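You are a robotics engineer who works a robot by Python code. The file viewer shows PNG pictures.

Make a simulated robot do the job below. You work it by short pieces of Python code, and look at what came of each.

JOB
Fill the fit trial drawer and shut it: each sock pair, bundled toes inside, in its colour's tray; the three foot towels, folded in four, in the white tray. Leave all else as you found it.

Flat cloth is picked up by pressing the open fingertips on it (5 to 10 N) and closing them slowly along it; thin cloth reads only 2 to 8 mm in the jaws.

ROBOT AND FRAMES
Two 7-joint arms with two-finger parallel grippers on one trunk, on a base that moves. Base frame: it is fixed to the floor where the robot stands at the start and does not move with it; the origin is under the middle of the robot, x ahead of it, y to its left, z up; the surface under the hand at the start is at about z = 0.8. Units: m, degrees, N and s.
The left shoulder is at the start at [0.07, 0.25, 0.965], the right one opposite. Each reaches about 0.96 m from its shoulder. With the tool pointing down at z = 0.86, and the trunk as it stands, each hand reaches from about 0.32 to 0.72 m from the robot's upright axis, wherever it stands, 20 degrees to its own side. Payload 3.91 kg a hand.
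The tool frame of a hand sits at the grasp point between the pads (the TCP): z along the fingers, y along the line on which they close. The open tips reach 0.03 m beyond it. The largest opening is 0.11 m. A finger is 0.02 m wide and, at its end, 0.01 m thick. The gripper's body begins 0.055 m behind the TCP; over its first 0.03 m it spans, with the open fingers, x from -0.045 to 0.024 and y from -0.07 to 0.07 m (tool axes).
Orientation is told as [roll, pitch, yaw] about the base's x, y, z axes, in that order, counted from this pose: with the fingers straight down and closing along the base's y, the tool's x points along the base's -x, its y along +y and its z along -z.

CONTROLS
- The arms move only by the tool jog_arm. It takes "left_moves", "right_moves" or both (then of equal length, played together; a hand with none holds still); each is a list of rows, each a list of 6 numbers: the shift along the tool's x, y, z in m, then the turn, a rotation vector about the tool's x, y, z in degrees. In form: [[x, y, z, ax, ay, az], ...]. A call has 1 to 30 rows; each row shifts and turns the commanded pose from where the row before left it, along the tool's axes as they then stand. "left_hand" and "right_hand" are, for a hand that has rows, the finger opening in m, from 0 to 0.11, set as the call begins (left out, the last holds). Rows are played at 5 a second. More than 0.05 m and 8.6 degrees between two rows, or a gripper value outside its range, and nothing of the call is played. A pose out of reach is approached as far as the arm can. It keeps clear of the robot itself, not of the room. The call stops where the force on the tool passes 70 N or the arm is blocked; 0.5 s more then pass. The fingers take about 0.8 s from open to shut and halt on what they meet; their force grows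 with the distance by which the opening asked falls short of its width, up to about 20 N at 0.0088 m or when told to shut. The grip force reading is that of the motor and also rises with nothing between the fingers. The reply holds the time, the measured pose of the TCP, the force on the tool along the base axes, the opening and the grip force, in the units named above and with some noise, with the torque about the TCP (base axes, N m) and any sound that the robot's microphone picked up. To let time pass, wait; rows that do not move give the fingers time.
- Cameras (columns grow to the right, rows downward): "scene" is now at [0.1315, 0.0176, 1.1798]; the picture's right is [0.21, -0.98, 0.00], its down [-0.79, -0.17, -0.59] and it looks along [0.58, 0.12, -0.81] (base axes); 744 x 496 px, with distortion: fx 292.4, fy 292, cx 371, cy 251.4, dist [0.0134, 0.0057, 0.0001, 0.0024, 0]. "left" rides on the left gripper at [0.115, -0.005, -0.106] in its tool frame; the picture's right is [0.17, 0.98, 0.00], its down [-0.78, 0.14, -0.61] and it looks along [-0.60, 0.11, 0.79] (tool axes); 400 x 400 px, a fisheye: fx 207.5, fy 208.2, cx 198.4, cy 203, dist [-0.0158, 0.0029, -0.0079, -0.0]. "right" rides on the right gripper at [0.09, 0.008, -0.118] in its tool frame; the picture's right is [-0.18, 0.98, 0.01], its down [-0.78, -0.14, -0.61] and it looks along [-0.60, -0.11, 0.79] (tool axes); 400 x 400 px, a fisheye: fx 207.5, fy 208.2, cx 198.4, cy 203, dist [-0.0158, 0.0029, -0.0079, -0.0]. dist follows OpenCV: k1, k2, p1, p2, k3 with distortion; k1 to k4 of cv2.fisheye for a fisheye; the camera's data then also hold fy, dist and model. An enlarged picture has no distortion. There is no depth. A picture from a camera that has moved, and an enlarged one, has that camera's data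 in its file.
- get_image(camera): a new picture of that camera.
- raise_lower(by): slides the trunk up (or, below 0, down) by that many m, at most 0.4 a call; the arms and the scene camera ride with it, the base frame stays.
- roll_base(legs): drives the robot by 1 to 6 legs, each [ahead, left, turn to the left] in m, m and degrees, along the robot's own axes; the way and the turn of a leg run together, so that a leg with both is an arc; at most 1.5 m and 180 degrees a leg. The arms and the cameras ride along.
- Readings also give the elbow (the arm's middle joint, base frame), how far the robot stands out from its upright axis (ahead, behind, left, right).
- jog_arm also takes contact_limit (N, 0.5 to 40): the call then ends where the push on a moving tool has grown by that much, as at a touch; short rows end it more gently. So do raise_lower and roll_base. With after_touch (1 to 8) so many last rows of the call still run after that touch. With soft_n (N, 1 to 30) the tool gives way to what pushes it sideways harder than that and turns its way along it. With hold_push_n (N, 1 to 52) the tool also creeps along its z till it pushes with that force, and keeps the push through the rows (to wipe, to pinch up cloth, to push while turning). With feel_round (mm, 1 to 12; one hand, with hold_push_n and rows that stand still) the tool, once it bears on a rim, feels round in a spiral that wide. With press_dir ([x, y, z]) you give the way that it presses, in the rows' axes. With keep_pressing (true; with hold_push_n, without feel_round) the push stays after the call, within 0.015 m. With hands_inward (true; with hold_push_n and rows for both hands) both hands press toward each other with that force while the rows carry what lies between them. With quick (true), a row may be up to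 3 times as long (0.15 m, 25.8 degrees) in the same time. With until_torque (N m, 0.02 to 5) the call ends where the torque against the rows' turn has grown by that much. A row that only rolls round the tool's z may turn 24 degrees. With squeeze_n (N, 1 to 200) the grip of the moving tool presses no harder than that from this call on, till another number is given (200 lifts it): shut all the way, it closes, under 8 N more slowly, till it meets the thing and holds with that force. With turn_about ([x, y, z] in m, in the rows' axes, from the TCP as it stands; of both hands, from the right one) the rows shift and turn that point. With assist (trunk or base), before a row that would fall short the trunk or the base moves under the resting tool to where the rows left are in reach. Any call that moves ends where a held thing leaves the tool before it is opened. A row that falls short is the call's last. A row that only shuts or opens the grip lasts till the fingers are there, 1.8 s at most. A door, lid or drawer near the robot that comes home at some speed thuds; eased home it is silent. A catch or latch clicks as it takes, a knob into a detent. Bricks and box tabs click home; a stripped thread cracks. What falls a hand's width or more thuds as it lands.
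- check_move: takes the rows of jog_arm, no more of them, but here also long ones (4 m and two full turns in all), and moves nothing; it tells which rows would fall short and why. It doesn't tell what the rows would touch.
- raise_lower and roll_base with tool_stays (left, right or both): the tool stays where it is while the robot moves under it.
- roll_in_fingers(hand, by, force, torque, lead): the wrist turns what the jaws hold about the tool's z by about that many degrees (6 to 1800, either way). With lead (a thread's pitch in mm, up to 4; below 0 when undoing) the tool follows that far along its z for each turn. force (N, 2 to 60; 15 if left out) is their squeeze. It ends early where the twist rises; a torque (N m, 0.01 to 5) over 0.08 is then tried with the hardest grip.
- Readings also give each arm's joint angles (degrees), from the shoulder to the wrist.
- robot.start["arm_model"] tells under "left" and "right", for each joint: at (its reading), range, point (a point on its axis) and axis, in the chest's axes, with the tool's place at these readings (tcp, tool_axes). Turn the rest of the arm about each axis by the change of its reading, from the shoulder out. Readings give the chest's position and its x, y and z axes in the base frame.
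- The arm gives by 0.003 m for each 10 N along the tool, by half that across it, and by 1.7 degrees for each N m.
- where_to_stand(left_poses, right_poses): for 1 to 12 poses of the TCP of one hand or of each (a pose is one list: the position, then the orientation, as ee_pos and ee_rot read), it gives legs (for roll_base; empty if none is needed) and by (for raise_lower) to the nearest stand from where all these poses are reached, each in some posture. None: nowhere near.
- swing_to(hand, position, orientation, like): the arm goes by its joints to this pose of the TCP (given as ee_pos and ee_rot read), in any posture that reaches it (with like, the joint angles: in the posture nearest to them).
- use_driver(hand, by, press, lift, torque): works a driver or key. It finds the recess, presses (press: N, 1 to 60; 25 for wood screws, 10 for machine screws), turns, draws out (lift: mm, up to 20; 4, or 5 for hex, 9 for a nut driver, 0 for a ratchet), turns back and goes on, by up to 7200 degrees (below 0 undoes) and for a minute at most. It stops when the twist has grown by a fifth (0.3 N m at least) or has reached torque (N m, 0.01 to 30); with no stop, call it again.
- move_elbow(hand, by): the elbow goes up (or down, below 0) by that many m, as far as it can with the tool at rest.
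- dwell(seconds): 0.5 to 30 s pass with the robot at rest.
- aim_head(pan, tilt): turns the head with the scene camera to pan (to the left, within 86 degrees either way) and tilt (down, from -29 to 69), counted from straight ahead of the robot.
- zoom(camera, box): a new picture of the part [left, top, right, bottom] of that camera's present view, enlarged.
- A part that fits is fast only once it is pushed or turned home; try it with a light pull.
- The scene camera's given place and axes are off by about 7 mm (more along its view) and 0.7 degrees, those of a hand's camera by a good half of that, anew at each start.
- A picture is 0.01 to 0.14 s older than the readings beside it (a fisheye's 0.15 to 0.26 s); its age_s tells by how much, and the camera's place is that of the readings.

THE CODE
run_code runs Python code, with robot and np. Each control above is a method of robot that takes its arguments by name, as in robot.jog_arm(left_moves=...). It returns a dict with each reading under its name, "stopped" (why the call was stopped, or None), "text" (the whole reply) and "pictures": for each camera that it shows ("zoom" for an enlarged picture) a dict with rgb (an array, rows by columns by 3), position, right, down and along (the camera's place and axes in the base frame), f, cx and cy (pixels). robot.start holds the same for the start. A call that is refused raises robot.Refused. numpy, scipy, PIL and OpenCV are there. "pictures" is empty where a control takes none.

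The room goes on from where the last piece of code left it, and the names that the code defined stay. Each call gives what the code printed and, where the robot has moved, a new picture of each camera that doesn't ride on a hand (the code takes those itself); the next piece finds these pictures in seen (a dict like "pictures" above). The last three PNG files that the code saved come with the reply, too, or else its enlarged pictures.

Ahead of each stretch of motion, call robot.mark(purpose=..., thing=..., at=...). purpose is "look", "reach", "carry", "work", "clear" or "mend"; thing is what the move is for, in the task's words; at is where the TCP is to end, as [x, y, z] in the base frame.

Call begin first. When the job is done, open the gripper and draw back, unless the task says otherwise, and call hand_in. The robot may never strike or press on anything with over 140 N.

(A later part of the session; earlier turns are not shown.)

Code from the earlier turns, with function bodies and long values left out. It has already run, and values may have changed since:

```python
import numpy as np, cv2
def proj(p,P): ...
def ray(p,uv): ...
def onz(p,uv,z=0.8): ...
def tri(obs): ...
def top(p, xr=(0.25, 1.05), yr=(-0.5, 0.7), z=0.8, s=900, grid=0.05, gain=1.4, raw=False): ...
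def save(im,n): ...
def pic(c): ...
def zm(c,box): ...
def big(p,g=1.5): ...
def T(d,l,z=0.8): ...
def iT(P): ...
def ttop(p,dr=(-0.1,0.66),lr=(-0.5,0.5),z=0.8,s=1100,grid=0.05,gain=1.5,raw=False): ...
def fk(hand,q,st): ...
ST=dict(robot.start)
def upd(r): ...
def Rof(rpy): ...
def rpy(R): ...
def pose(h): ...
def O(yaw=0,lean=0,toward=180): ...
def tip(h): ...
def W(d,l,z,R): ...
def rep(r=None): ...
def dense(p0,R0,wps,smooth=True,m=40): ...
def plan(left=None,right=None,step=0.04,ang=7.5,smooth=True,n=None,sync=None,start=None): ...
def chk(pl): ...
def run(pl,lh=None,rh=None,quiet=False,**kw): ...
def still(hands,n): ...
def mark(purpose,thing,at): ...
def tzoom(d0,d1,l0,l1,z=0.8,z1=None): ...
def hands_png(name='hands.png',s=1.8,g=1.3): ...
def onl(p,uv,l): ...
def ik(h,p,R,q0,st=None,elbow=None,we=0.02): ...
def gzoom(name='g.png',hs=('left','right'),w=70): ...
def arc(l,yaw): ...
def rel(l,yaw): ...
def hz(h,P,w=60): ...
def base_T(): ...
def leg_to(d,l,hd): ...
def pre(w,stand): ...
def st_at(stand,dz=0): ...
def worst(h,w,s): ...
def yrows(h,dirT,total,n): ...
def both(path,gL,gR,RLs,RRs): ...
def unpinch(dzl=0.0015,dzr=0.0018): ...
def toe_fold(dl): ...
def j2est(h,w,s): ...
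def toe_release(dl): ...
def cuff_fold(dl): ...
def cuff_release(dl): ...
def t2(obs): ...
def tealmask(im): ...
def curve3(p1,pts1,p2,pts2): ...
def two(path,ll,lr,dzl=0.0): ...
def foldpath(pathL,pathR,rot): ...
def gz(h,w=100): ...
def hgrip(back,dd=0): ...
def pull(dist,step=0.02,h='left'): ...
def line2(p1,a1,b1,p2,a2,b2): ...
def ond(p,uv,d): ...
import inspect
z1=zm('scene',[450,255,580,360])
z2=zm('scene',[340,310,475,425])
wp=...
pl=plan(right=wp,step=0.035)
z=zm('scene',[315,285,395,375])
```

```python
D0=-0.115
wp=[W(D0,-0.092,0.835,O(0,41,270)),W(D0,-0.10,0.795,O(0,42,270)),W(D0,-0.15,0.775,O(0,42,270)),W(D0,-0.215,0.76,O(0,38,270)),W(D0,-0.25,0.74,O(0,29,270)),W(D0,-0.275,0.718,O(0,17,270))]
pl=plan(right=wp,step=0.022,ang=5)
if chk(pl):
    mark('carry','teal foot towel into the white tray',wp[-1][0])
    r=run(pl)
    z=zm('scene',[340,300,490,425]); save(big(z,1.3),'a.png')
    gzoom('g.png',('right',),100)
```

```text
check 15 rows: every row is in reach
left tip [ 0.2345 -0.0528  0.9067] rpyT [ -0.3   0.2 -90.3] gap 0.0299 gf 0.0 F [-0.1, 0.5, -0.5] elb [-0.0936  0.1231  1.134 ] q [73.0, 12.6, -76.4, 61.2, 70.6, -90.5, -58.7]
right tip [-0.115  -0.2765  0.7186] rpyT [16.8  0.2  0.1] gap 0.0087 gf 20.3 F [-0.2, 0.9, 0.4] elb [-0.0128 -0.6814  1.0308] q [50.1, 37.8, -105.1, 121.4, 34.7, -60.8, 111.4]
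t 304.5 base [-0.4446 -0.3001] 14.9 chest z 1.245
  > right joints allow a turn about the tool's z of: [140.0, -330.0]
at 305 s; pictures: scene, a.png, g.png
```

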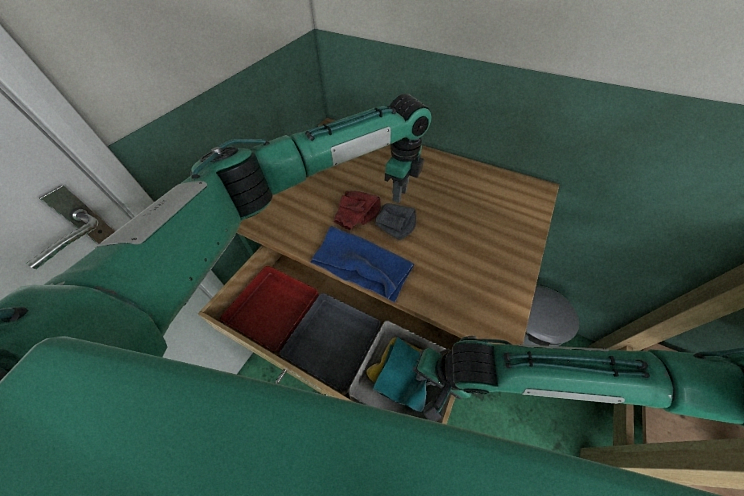

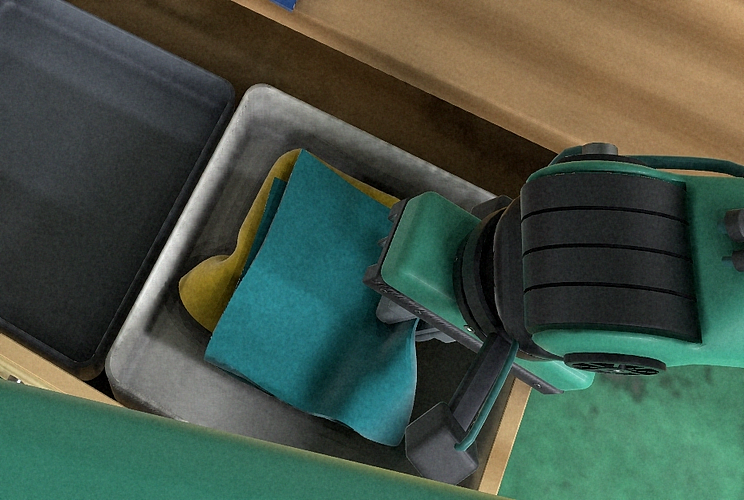

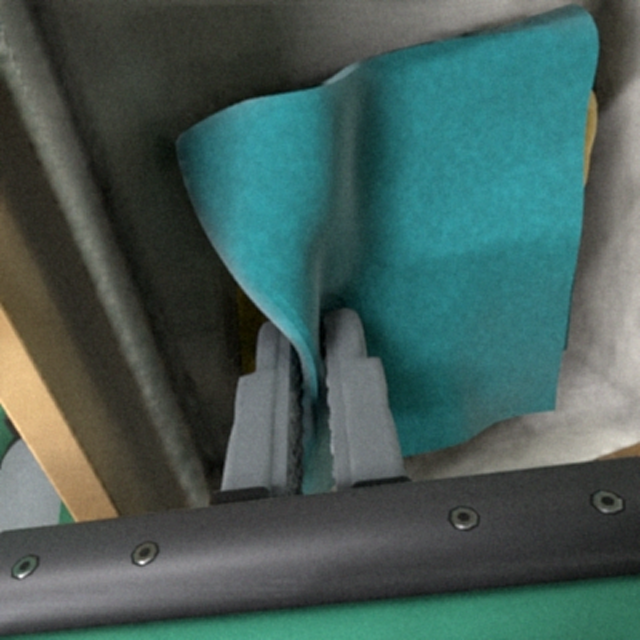

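```python
wp=[W(D0,-0.282,0.724,O(0,17,270)),W(D0,-0.293,0.745,O(0,18,270)),W(D0,-0.30,0.785,O(0,20,270)),W(-0.08,-0.30,0.86,O(0,15,270))]
pl=plan(right=wp,step=0.025,ang=5)
pl['right_moves']=[[0.]*6]+pl['right_moves']
mark('clear','teal foot towel',wp[-1][0])
r=run(pl,rh=0.03)
z=zm('scene',[340,300,490,425]); save(big(z,1.3),'a.png')
z=hz('right',T(-0.12,-0.235,0.69),90); save(big(z,1.2),'g.png')
```

```text
left tip [ 0.2345 -0.0531  0.9068] rpyT [ -0.3   0.2 -90.3] gap 0.0299 gf 0.0 F [-0.2, 0.7, -0.5] elb [-0.0936  0.1231  1.134 ] q [73.0, 12.6, -76.4, 61.2, 70.6, -90.5, -58.7]
right tip [-0.0807 -0.2999  0.8603] rpyT [14.8 -0.1  0. ] gap 0.0299 gf 0.1 F [-0.2, 0.2, -0.4] elb [ 0.0172 -0.7107  1.116 ] q [64.9, 44.4, -98.4, 135.5, 53.5, -71.4, 110.0]
t 307.2 base [-0.4446 -0.3001] 14.9 chest z 1.245
  > right joints allow a turn about the tool's z of: [110.0, -320.0]
at 307 s; pictures: scene, a.png, g.png
```

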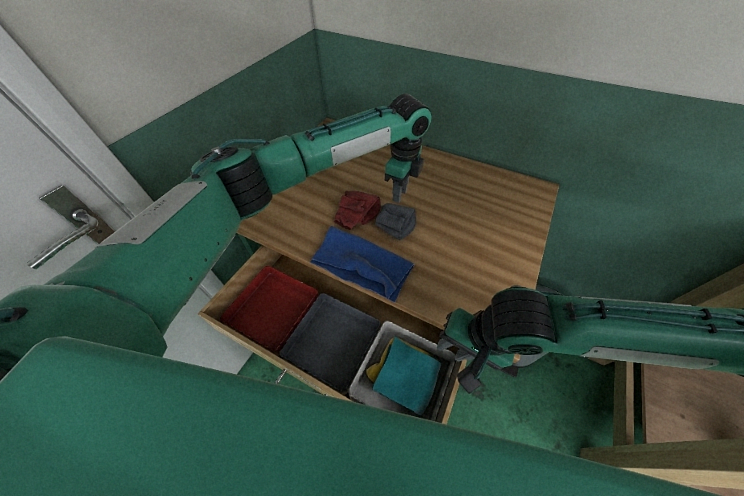

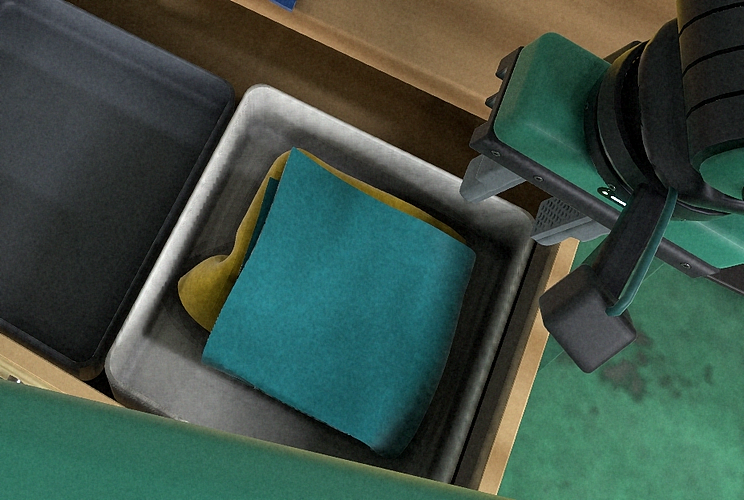

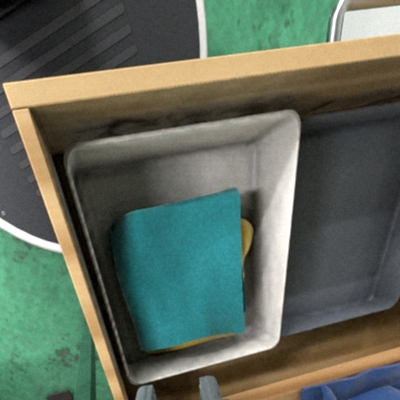

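```python
z=zm('scene',[325,180,425,250]); save(big(z,1.9),'a.png')
z=hz('left',T(0.237,-0.048,0.83),55); save(cv2.resize(big(z,1.9),None,fx=2,fy=2,interpolation=cv2.INTER_CUBIC),'g.png')
z=hz('left',T(0.23,0.08,0.83),75); save(cv2.resize(big(z,1.9),None,fx=2,fy=2,interpolation=cv2.INTER_CUBIC),'r.png')
```

```text
at 307 s; pictures: a.png, g.png, r.png
```

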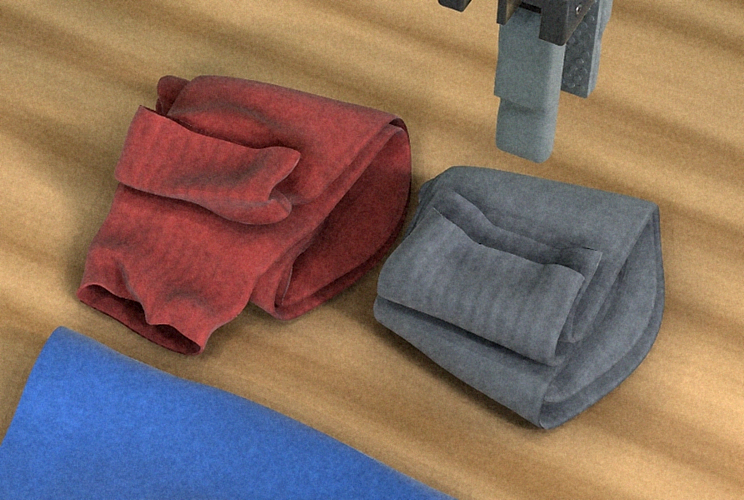

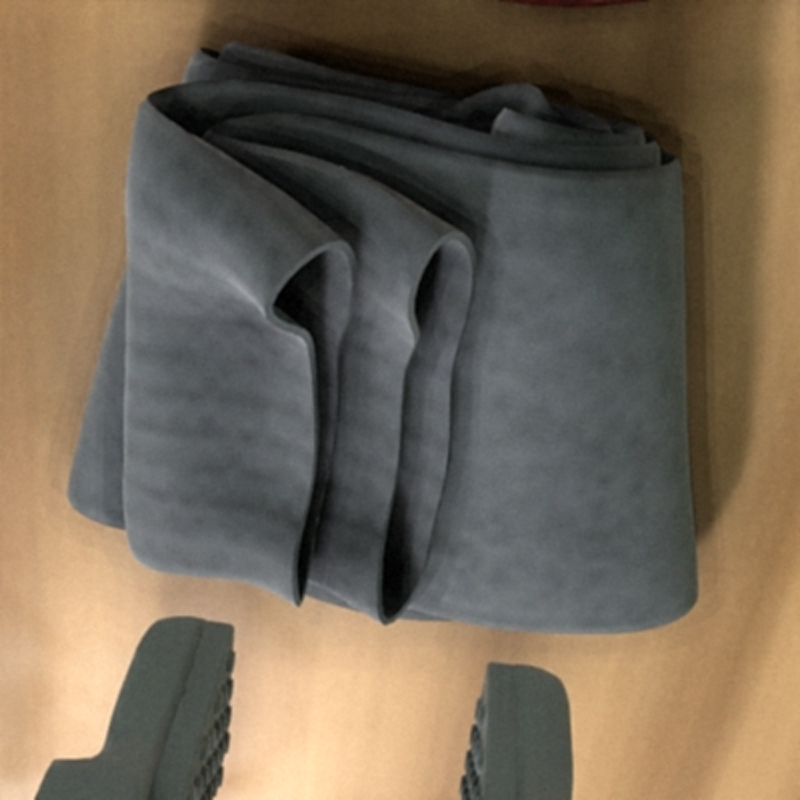

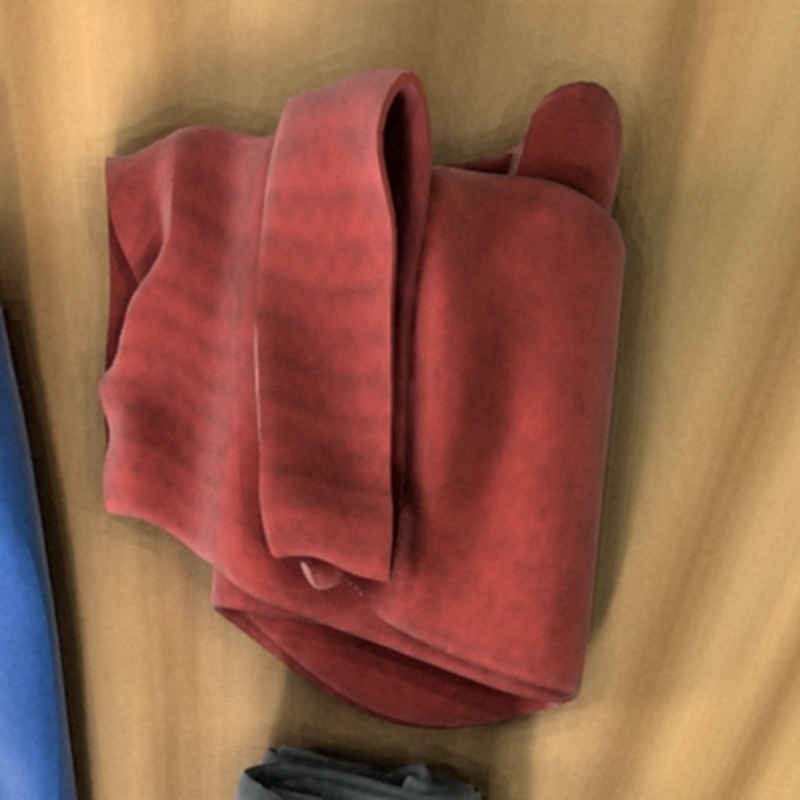

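```python
import os,glob,time
print(os.getcwd()); 
for f in sorted(glob.glob('*.png'),key=os.path.getmtime): print(f,end=' ')
print()
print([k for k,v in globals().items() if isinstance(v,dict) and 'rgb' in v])
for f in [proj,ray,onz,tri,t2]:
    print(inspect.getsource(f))
ZL=hz('left',T(0.235,0.02,0.82),120); ZS=zm('scene',[325,180,425,250])
a=ttop(ZL,(0.12,0.33),(-0.13,0.17),0.825,3000,0.02,1.9)
b=ttop(ZS,(0.12,0.33),(-0.13,0.17),0.825,3000,0.02,1.9)
save(np.vstack([a,b]),'a.png')
S0=robot.start['pictures']['scene']
save(ttop(S0,(-0.02,0.64),(-0.46,0.46),0.8,1300,0.05,1.6),'b.png')
```

```text
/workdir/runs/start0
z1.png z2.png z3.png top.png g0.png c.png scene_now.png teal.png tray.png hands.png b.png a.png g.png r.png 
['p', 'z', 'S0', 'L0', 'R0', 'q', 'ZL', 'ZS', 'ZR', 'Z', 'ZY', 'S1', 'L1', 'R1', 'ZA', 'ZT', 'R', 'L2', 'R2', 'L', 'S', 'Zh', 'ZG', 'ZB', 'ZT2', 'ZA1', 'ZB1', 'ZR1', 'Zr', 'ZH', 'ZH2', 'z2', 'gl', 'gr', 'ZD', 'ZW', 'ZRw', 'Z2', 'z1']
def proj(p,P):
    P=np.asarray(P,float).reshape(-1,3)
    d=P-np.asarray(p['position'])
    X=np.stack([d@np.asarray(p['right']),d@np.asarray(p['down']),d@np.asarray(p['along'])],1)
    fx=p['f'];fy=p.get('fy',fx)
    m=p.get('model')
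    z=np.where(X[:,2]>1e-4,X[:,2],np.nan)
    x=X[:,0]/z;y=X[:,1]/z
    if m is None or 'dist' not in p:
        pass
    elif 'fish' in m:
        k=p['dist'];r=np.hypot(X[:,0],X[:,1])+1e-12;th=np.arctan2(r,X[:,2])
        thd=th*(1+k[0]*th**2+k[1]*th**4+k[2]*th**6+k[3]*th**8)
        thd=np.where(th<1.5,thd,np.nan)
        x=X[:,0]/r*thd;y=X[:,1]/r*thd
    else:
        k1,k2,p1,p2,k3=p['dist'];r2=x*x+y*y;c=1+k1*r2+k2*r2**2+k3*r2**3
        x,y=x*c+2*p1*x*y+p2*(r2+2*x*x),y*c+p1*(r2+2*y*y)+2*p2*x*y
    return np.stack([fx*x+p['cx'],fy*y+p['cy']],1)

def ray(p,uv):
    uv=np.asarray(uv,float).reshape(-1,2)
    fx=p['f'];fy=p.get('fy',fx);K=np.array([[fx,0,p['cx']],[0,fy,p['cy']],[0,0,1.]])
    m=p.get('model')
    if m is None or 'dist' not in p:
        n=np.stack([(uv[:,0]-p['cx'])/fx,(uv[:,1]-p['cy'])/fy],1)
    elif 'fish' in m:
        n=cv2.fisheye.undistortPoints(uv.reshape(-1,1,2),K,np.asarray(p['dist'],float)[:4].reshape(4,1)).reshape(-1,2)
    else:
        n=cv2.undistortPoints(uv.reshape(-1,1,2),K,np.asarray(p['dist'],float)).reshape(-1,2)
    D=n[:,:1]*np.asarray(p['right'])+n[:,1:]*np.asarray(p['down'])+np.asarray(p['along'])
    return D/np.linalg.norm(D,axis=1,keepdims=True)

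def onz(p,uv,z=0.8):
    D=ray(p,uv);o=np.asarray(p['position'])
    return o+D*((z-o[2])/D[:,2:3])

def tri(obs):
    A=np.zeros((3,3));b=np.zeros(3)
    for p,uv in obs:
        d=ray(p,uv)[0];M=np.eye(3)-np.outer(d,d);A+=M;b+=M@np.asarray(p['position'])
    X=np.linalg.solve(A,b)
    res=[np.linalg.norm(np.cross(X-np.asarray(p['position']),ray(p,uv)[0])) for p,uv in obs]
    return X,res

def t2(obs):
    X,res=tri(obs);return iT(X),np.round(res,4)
at 307 s; pictures: a.png, b.png
```

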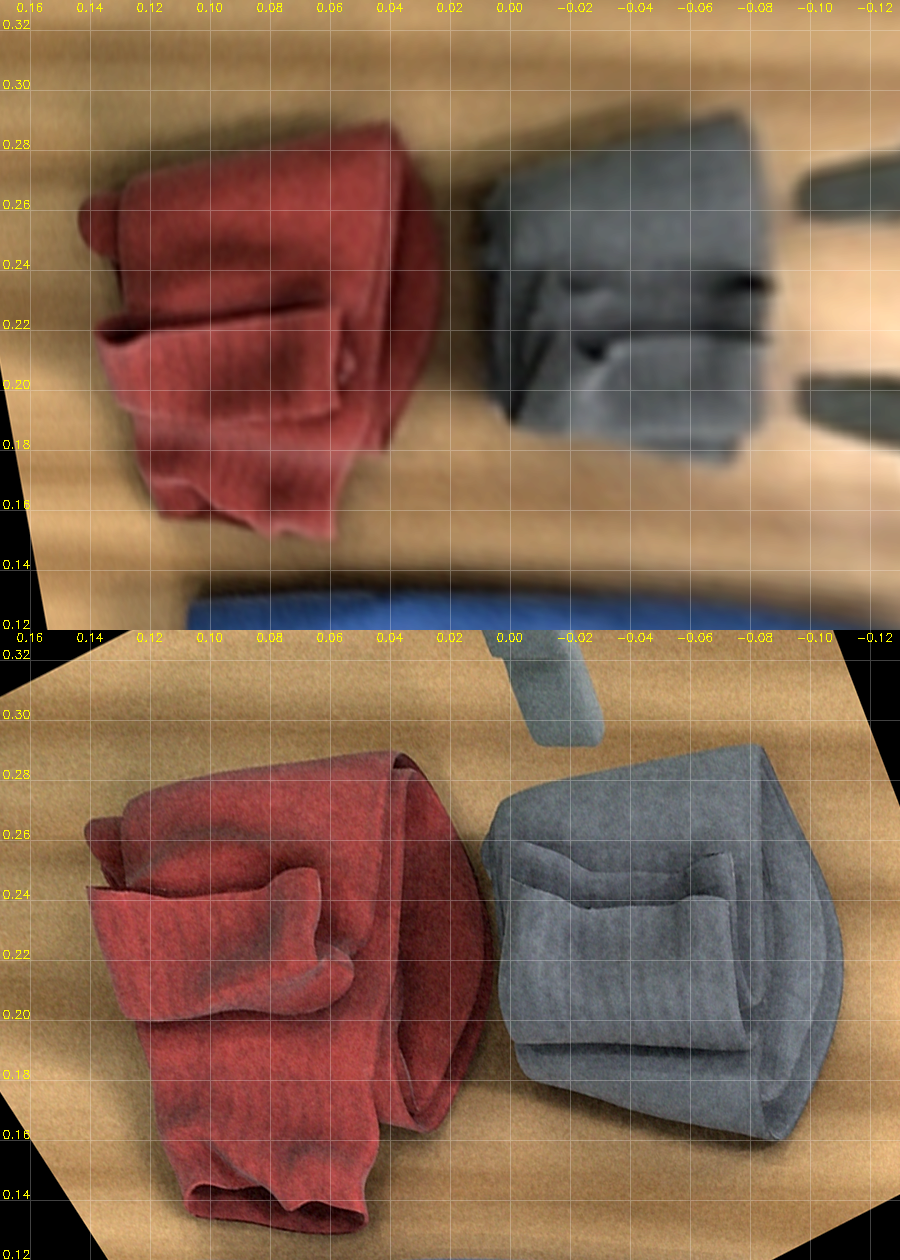

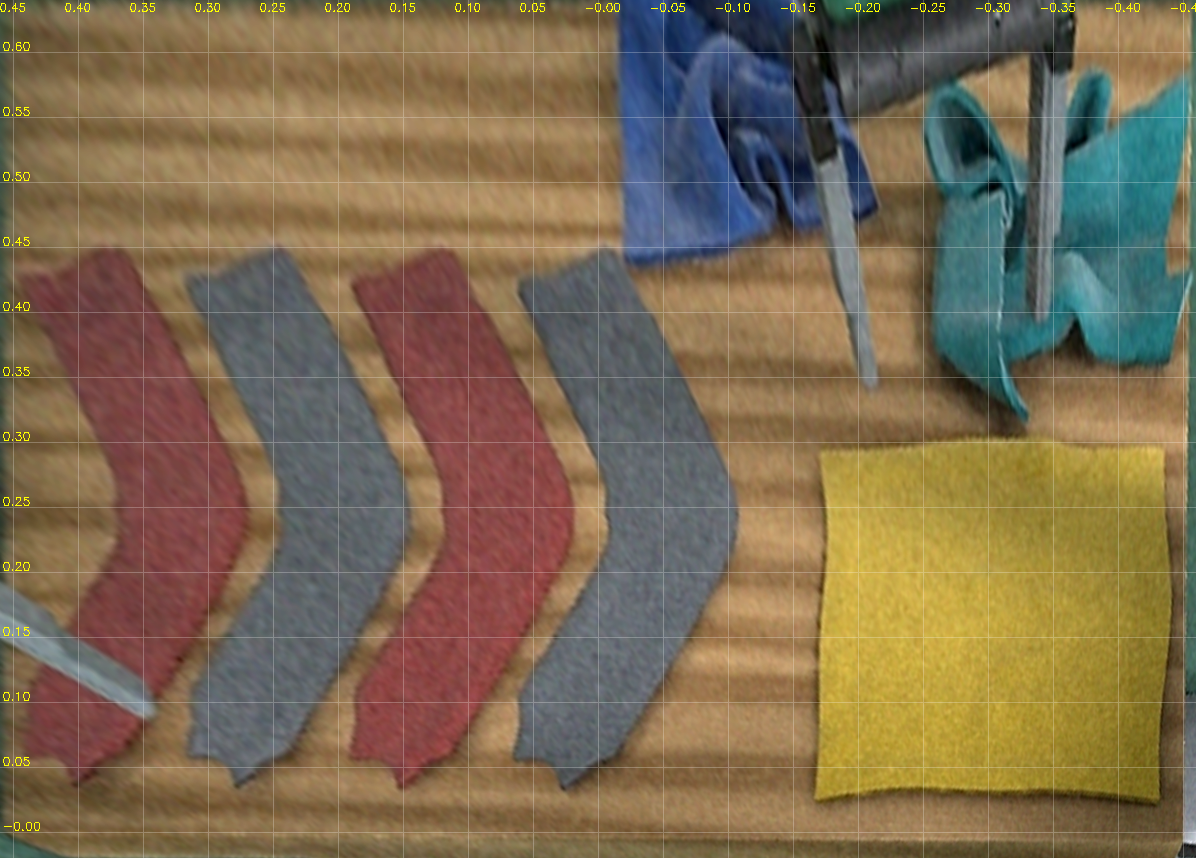

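```python
wp=[W(0.231,-0.054,0.89,O(-40)),W(0.228,-0.054,0.862,O(0))]
pl=plan(left=wp,ang=8.3,step=0.03)
if chk(pl):
    mark('reach','grey sock pair',W(0.228,-0.054,0.80,O(0))[0])
    r=run(pl,lh=0.11)
    q=gz('left',110); im=big(q,1.8)
    for l in (-0.054+0.055,-0.054+0.065,-0.054-0.055,-0.054-0.065):
        uv=proj(q,[T(0.218,l,0.80),T(0.238,l,0.80)]).astype(int); cv2.line(im,tuple(uv[0]),tuple(uv[1]),(0,255,0),1)
    save(cv2.resize(im,None,fx=2.2,fy=2.2,interpolation=cv2.INTER_CUBIC),'g.png')
    z=zm('scene',[325,160,440,250]); save(big(z,1.9),'a.png')
```

```text
check 12 rows: every row is in reach
left tip [ 0.2285 -0.054   0.8617] rpyT [ 0.  -0.2 -0.1] gap 0.1099 gf 0.1 F [-0.4, 0.1, -0.1] elb [-0.1077  0.1123  1.0848] q [65.2, 11.4, -68.4, 60.8, 60.8, -91.1, 29.2]
right tip [-0.0806 -0.3001  0.86  ] rpyT [14.8 -0.1 -0.1] gap 0.0299 gf 0.0 F [-0.4, 0.3, 0.0] elb [ 0.0175 -0.7106  1.1149] q [64.9, 44.4, -98.4, 135.6, 53.5, -71.4, 110.0]
t 310.0 base [-0.4446 -0.3001] 14.9 chest z 1.2443
  > left joints allow a turn about the tool's z of: [200.0, -150.0]
at 310 s; pictures: scene, g.png, a.png
```

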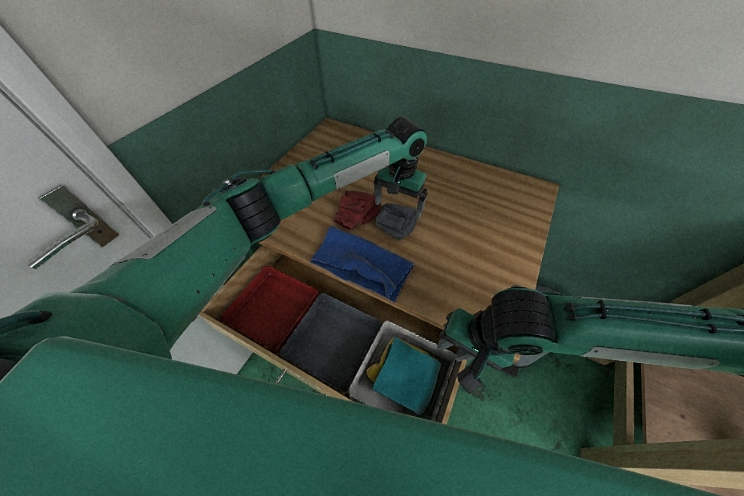

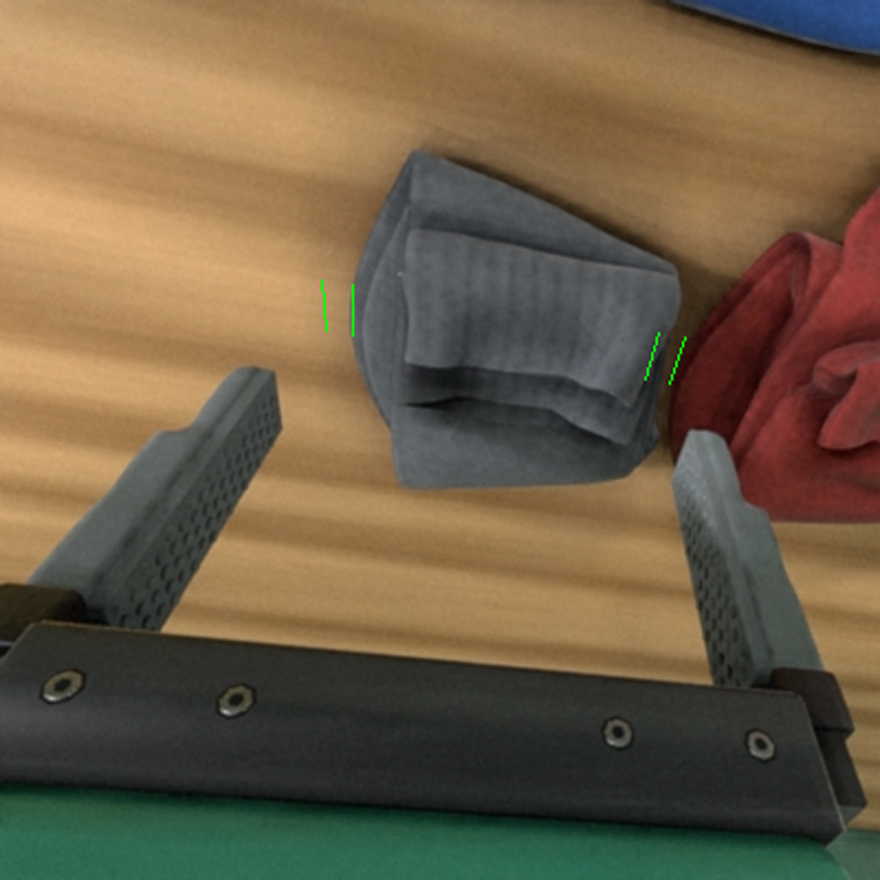

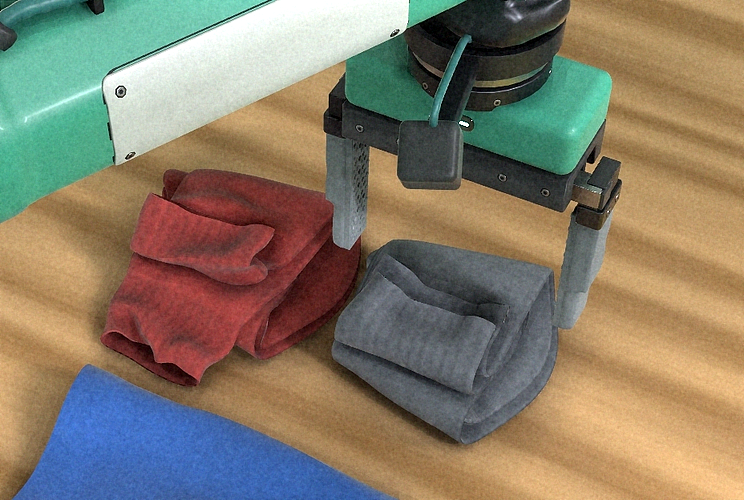

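```python
q=gz('left',110); im=cv2.resize(big(q,1.8),None,fx=3,fy=3,interpolation=cv2.INTER_CUBIC)
t=iT(tip('left'))
for zz,col in((t[2],(255,255,0)),(0.80,(0,255,0))):
  for l in (0.055,0.065,-0.055,-0.065):
    uv=((proj(q,[T(t[0]-0.01,t[1]+l,zz),T(t[0]+0.01,t[1]+l,zz)])+0.5)*3-0.5).astype(int); cv2.line(im,tuple(uv[0]),tuple(uv[1]),col,1)
save(im[250:800,250:1100],'g.png')
```

```text
at 310 s; pictures: g.png
```

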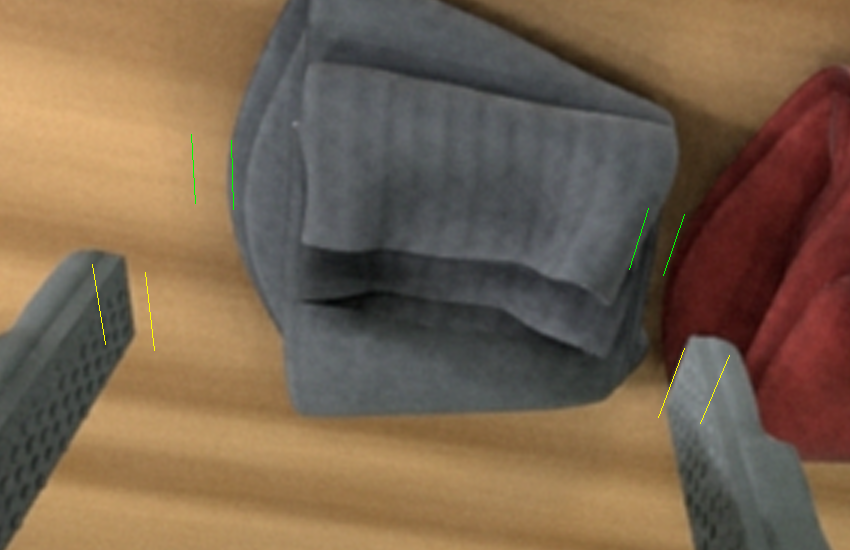

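```python
wp=[W(0.227,-0.0555,0.83,O(0)),W(0.227,-0.057,0.8025,O(0))]
mark('reach','grey sock pair',wp[-1][0])
r=run(plan(left=wp,step=0.02))
r=run(still(['left'],4),hold_push_n=5)
q=gz('left',100); save(cv2.resize(big(q,1.8),None,fx=2,fy=2,interpolation=cv2.INTER_CUBIC),'g.png')
z=zm('scene',[325,160,440,250]); save(big(z,1.9),'a.png')
```

```text
left tip [ 0.2268 -0.0569  0.8022] rpyT [ 0.  -0.2 -0.3] gap 0.1099 gf 0.1 F [-0.3, 0.3, -0.1] elb [-0.1118  0.098   1.0649] q [62.2, 9.7, -70.9, 55.7, 59.5, -85.0, 27.4]
right tip [-0.0808 -0.3     0.86  ] rpyT [14.8 -0.1 -0.1] gap 0.0299 gf 0.0 F [-0.4, 0.5, 0.2] elb [ 0.0175 -0.7106  1.1149] q [64.9, 44.4, -98.4, 135.5, 53.4, -71.4, 110.0]
t 311.3 base [-0.4446 -0.3001] 14.9 chest z 1.2447
  > left joints allow a turn about the tool's z of: [200.0, -170.0]
left tip [ 0.2266 -0.0565  0.7989] rpyT [-0.2 -0.3 -0.3] gap 0.1096 gf 0.0 F [-1.1, 1.2, 6.1] elb [-0.1126  0.0967  1.0639] q [61.9, 9.5, -70.8, 55.1, 59.5, -84.5, 26.9]
right tip [-0.081  -0.2999  0.86  ] rpyT [14.8 -0.1 -0.1] gap 0.0299 gf 0.1 F [-0.4, 0.5, 0.0] elb [ 0.0175 -0.7106  1.1149] q [64.9, 44.4, -98.5, 135.5, 53.5, -71.3, 109.9]
t 312.5 base [-0.4446 -0.3   ] 14.9 chest z 1.2448
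  > left joints allow a turn about the tool's z of: [200.0, -170.0]
at 313 s; pictures: scene, g.png, a.png
```

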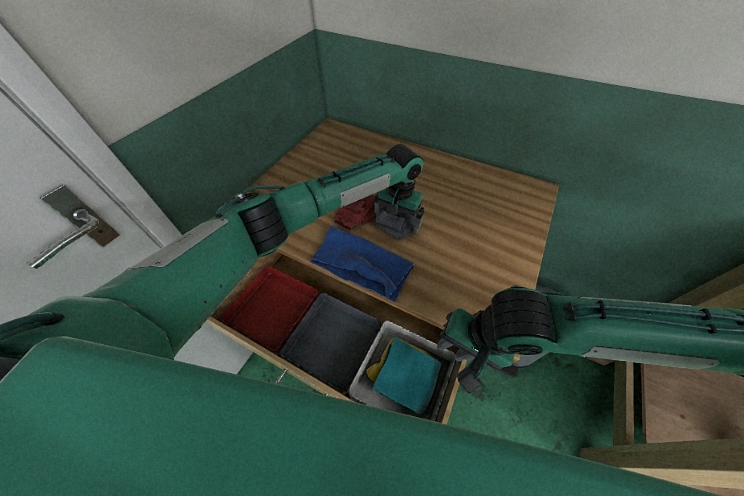

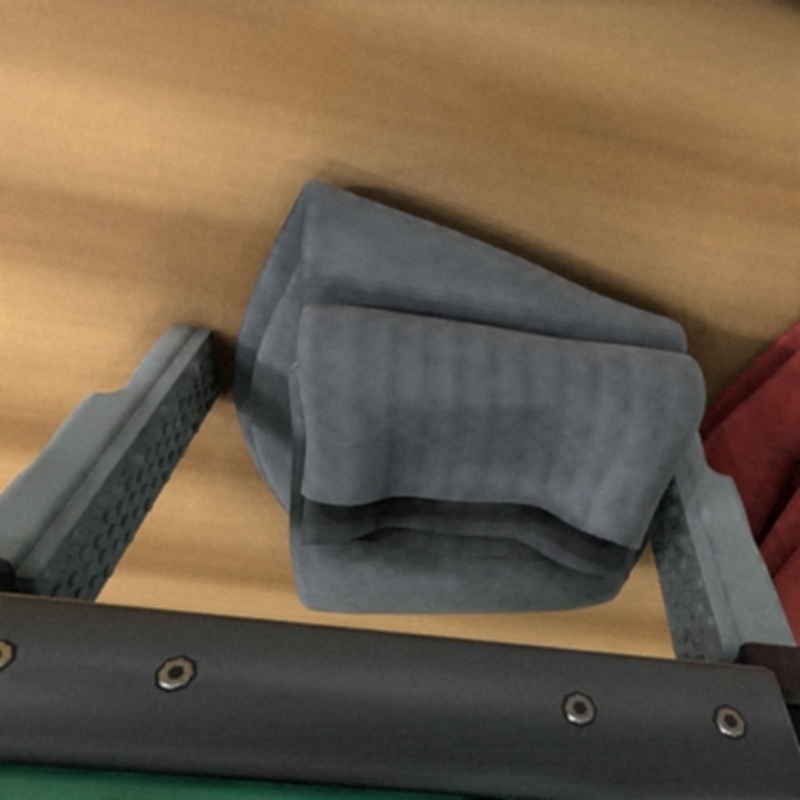

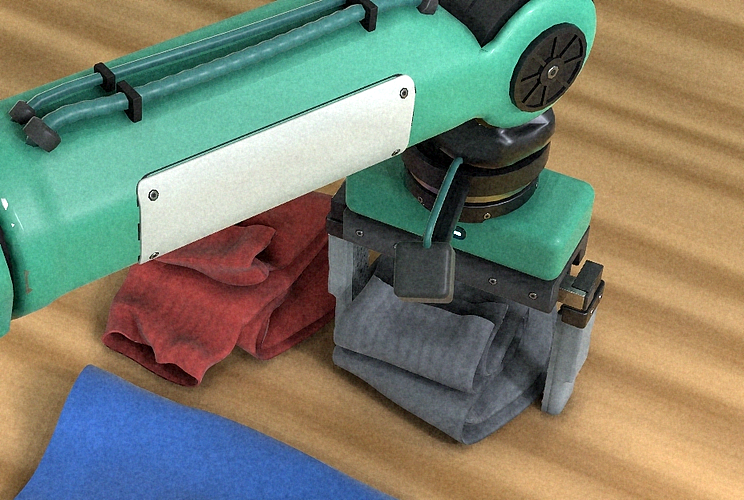

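```python
r=run(still(['left'],6),lh=0.0,hold_push_n=4,squeeze_n=7.0)
q=gz('left',100); save(cv2.resize(big(q,1.8),None,fx=2,fy=2,interpolation=cv2.INTER_CUBIC),'g.png')
z=zm('scene',[325,160,440,250]); save(big(z,1.9),'a.png')
```

```text
left tip [ 0.2268 -0.0569  0.7989] rpyT [ 0.   0.1 -0.2] gap 0.0336 gf 4.6 F [-1.3, -2.9, 4.5] elb [-0.1116  0.0949  1.0629] q [61.9, 9.2, -70.4, 54.7, 59.1, -85.0, 26.8]
right tip [-0.081  -0.3003  0.8602] rpyT [14.8 -0.1 -0.1] gap 0.0299 gf 0.0 F [-0.2, 0.2, -0.1] elb [ 0.0175 -0.7106  1.1149] q [64.9, 44.4, -98.4, 135.5, 53.5, -71.4, 109.9]
t 319.0 base [-0.4446 -0.3001] 14.9 chest z 1.2446
  > left joints allow a turn about the tool's z of: [200.0, -170.0]
at 320 s; pictures: scene, g.png, a.png
```

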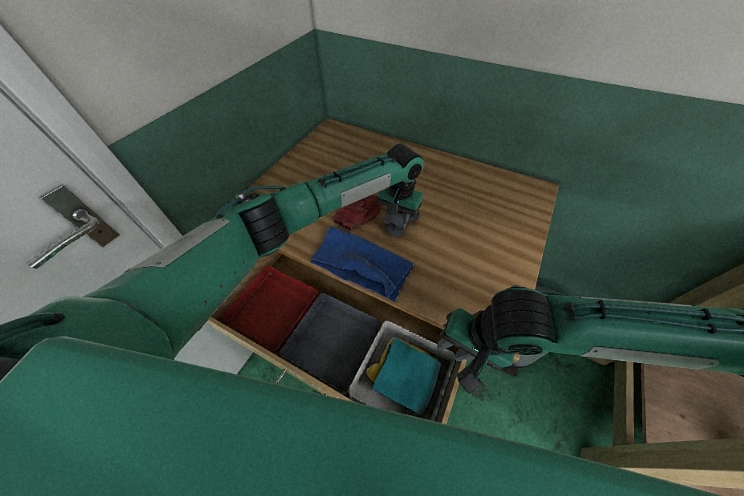

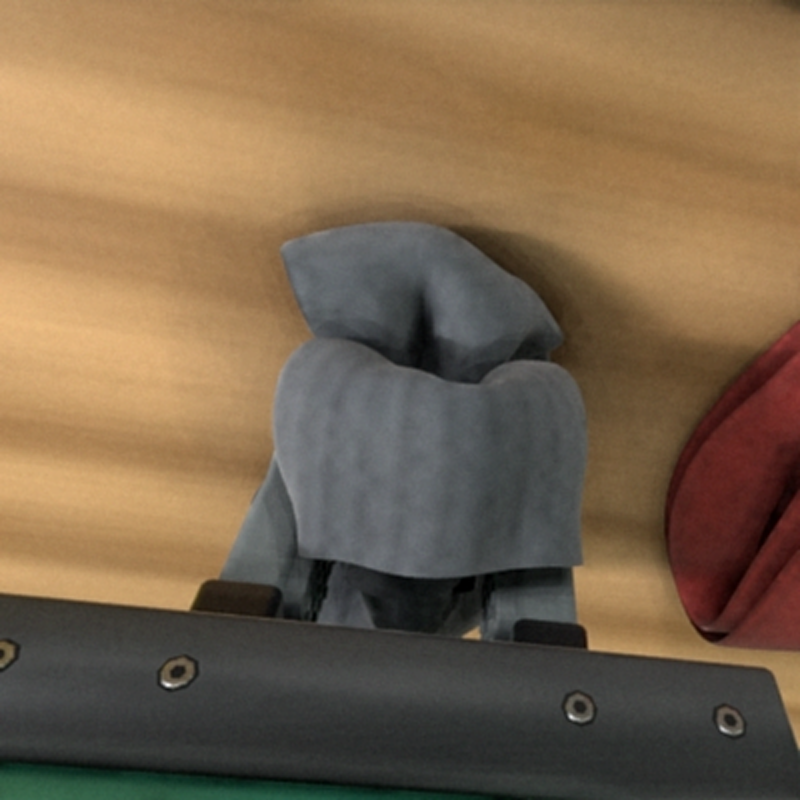

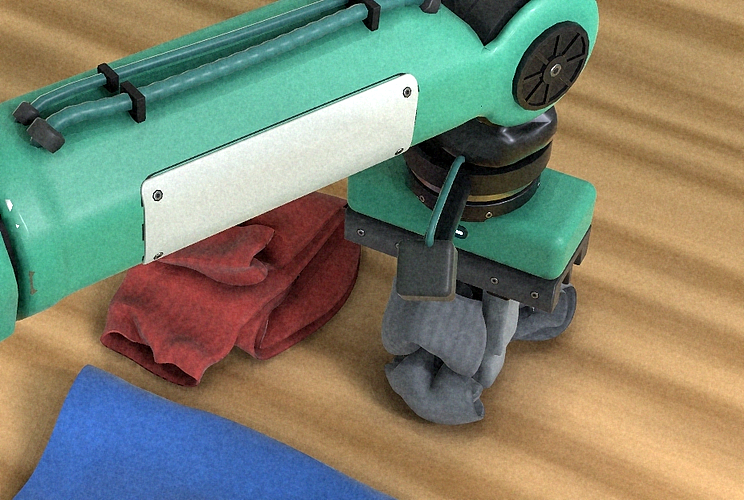

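```python
wp=[W(0.222,-0.057,0.845,O(0)),W(0.17,-0.055,0.885,O(0)),W(-0.06,-0.045,0.88,O(0,4,0)),W(-0.125,-0.04,0.83,O(0,6,0)),W(-0.13,-0.04,0.75,O(0,7,0))]
wp2=wp+[W(-0.13,-0.04,0.668,O(0,7,0))]
if chk(plan(left=wp2,step=0.035)):
    mark('carry','grey sock pair to the grey tray',wp2[-1][0])
    r=run(plan(left=wp,step=0.035),lh=0.0,squeeze_n=10)
    q=gz('left',110); save(cv2.resize(big(q,1.8),None,fx=2,fy=2,interpolation=cv2.INTER_CUBIC),'g.png')
    z=hz('right',tip('left'),50); save(cv2.resize(big(z,1.6),None,fx=2,fy=2,interpolation=cv2.INTER_CUBIC),'a.png')
```

```text
check 18 rows: every row is in reach
left tip [-0.1302 -0.0402  0.7469] rpyT [-0.2  6.9  0.1] gap 0.0223 gf 8.4 F [0.0, 0.3, -0.6] elb [-0.3248  0.2569  1.004 ] q [37.4, 42.7, -75.6, 117.3, 52.0, -90.1, 55.9]
right tip [-0.0811 -0.2992  0.8601] rpyT [14.8 -0.1 -0.1] gap 0.0299 gf 0.1 F [-0.3, 0.2, -0.1] elb [ 0.0175 -0.7106  1.1149] q [65.0, 44.4, -98.4, 135.4, 53.6, -71.3, 109.8]
t 323.4 base [-0.4446 -0.3001] 14.9 chest z 1.2444
  > left joints allow a turn about the tool's z of: [250.0, -150.0]
at 325 s; pictures: scene, g.png, a.png
```

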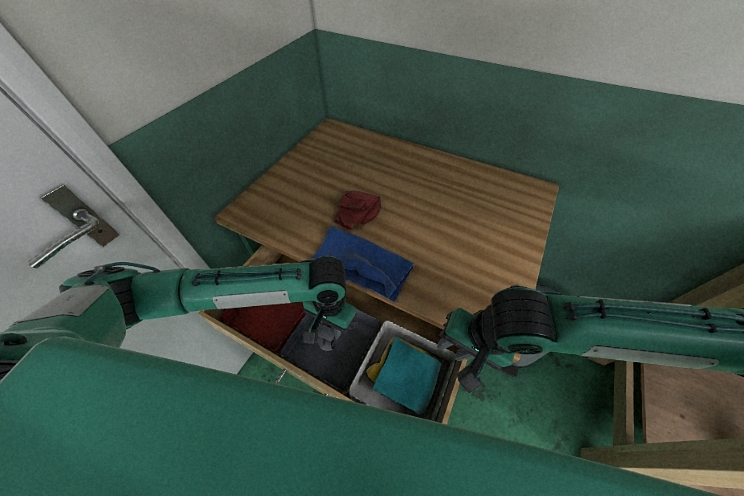

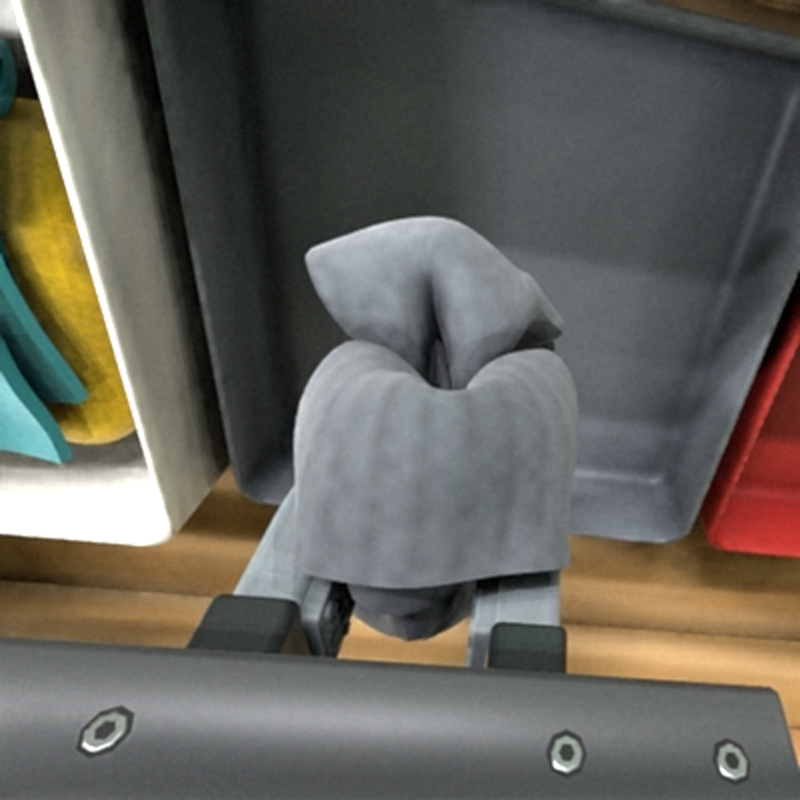

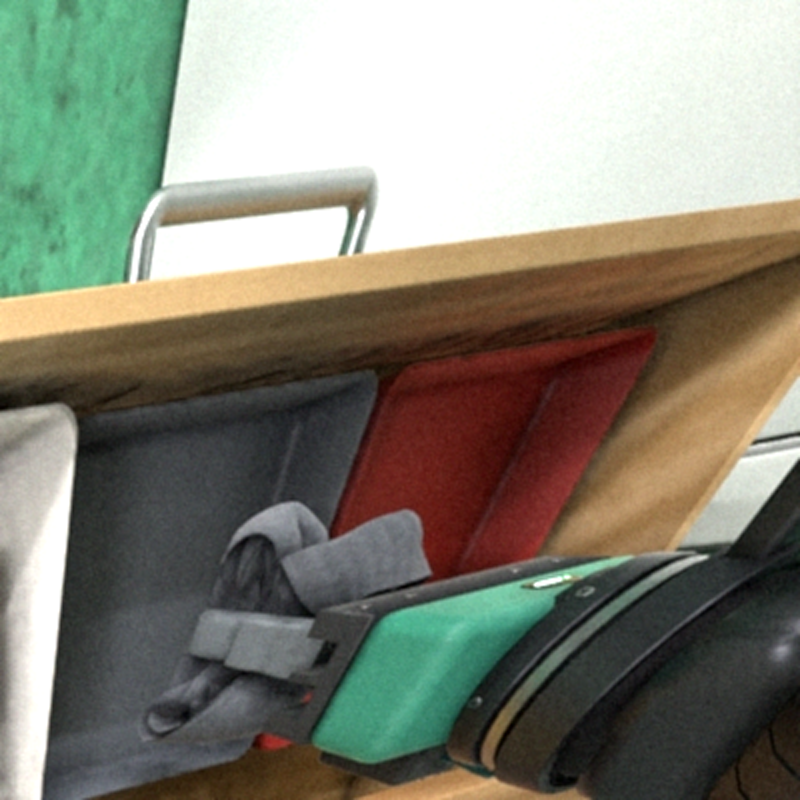

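```python
Rg=O(0,7,0)
mark('carry','grey sock pair into the grey tray',W(-0.128,-0.04,0.663,Rg)[0])
r=run(plan(left=[W(-0.128,-0.04,0.678,Rg)],step=0.025))
r=run(plan(left=[W(-0.128,-0.04,0.662,Rg)],step=0.008),contact_limit=4)
mark('clear','grey sock pair',W(-0.118,-0.04,0.79,Rg)[0])
r=run(still(['left'],3),lh=0.105)
q=gz('left',110); save(cv2.resize(big(q,1.6),None,fx=2,fy=2,interpolation=cv2.INTER_CUBIC),'g.png')
z=hz('right',tip('left'),40); save(cv2.resize(big(z,1.6),None,fx=2,fy=2,interpolation=cv2.INTER_CUBIC),'a.png')
```

```text
left tip [-0.1273 -0.0394  0.6783] rpyT [0.5 6.9 0.1] gap 0.022 gf 9.1 F [-0.6, 0.3, -0.3] elb [-0.3297  0.2391  0.981 ] q [33.8, 39.9, -77.9, 108.2, 46.9, -83.8, 52.6]
right tip [-0.0811 -0.2992  0.8601] rpyT [14.8 -0.1 -0.1] gap 0.0299 gf 0.1 F [-0.1, 0.6, 0.0] elb [ 0.0175 -0.7106  1.1149] q [65.0, 44.4, -98.4, 135.4, 53.6, -71.3, 109.8]
t 327.1 base [-0.4446 -0.3001] 14.9 chest z 1.2444
  > left joints allow a turn about the tool's z of: [250.0, -180.0]
STOPPED: stopped in row 3 (left hand): the force on the tool changed by as much as was asked; the commanded pose now lies on the row's line, as far along as the tool got
left tip [-0.1276 -0.0402  0.6731] rpyT [0.1 6.8 0.1] gap 0.022 gf 8.7 F [0.2, 0.6, 0.9] elb [-0.3317  0.2384  0.979 ] q [33.3, 39.7, -77.8, 107.6, 46.7, -83.0, 52.2]
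right tip [-0.0812 -0.2992  0.8601] rpyT [14.8 -0.1 -0.1] gap 0.0299 gf 0.0 F [-0.2, 0.3, -0.2] elb [ 0.0175 -0.7106  1.1149] q [65.0, 44.4, -98.4, 135.4, 53.6, -71.3, 109.8]
t 328.7 base [-0.4446 -0.3001] 14.9 chest z 1.2444
  > left joints allow a turn about the tool's z of: [250.0, -180.0]
  > stopped in row 3 (left hand): the force on the tool changed by as much as was asked; the commanded pose now lies on the row's line, as far along as the tool got
left tip [-0.1272 -0.0403  0.6723] rpyT [0.1 6.9 0.1] gap 0.1047 gf 0.1 F [0.1, 0.3, -0.2] elb [-0.3313  0.2374  0.9791] q [33.3, 39.7, -77.8, 107.4, 46.8, -82.9, 52.1]
right tip [-0.0811 -0.2992  0.8601] rpyT [14.8 -0.1 -0.1] gap 0.0299 gf 0.0 F [-0.2, 0.5, -0.1] elb [ 0.0175 -0.7106  1.1149] q [65.0, 44.4, -98.4, 135.4, 53.6, -71.3, 109.8]
t 330.0 base [-0.4446 -0.3001] 14.9 chest z 1.2444
  > left joints allow a turn about the tool's z of: [250.0, -180.0]
at 330 s; pictures: scene, g.png, a.png
```

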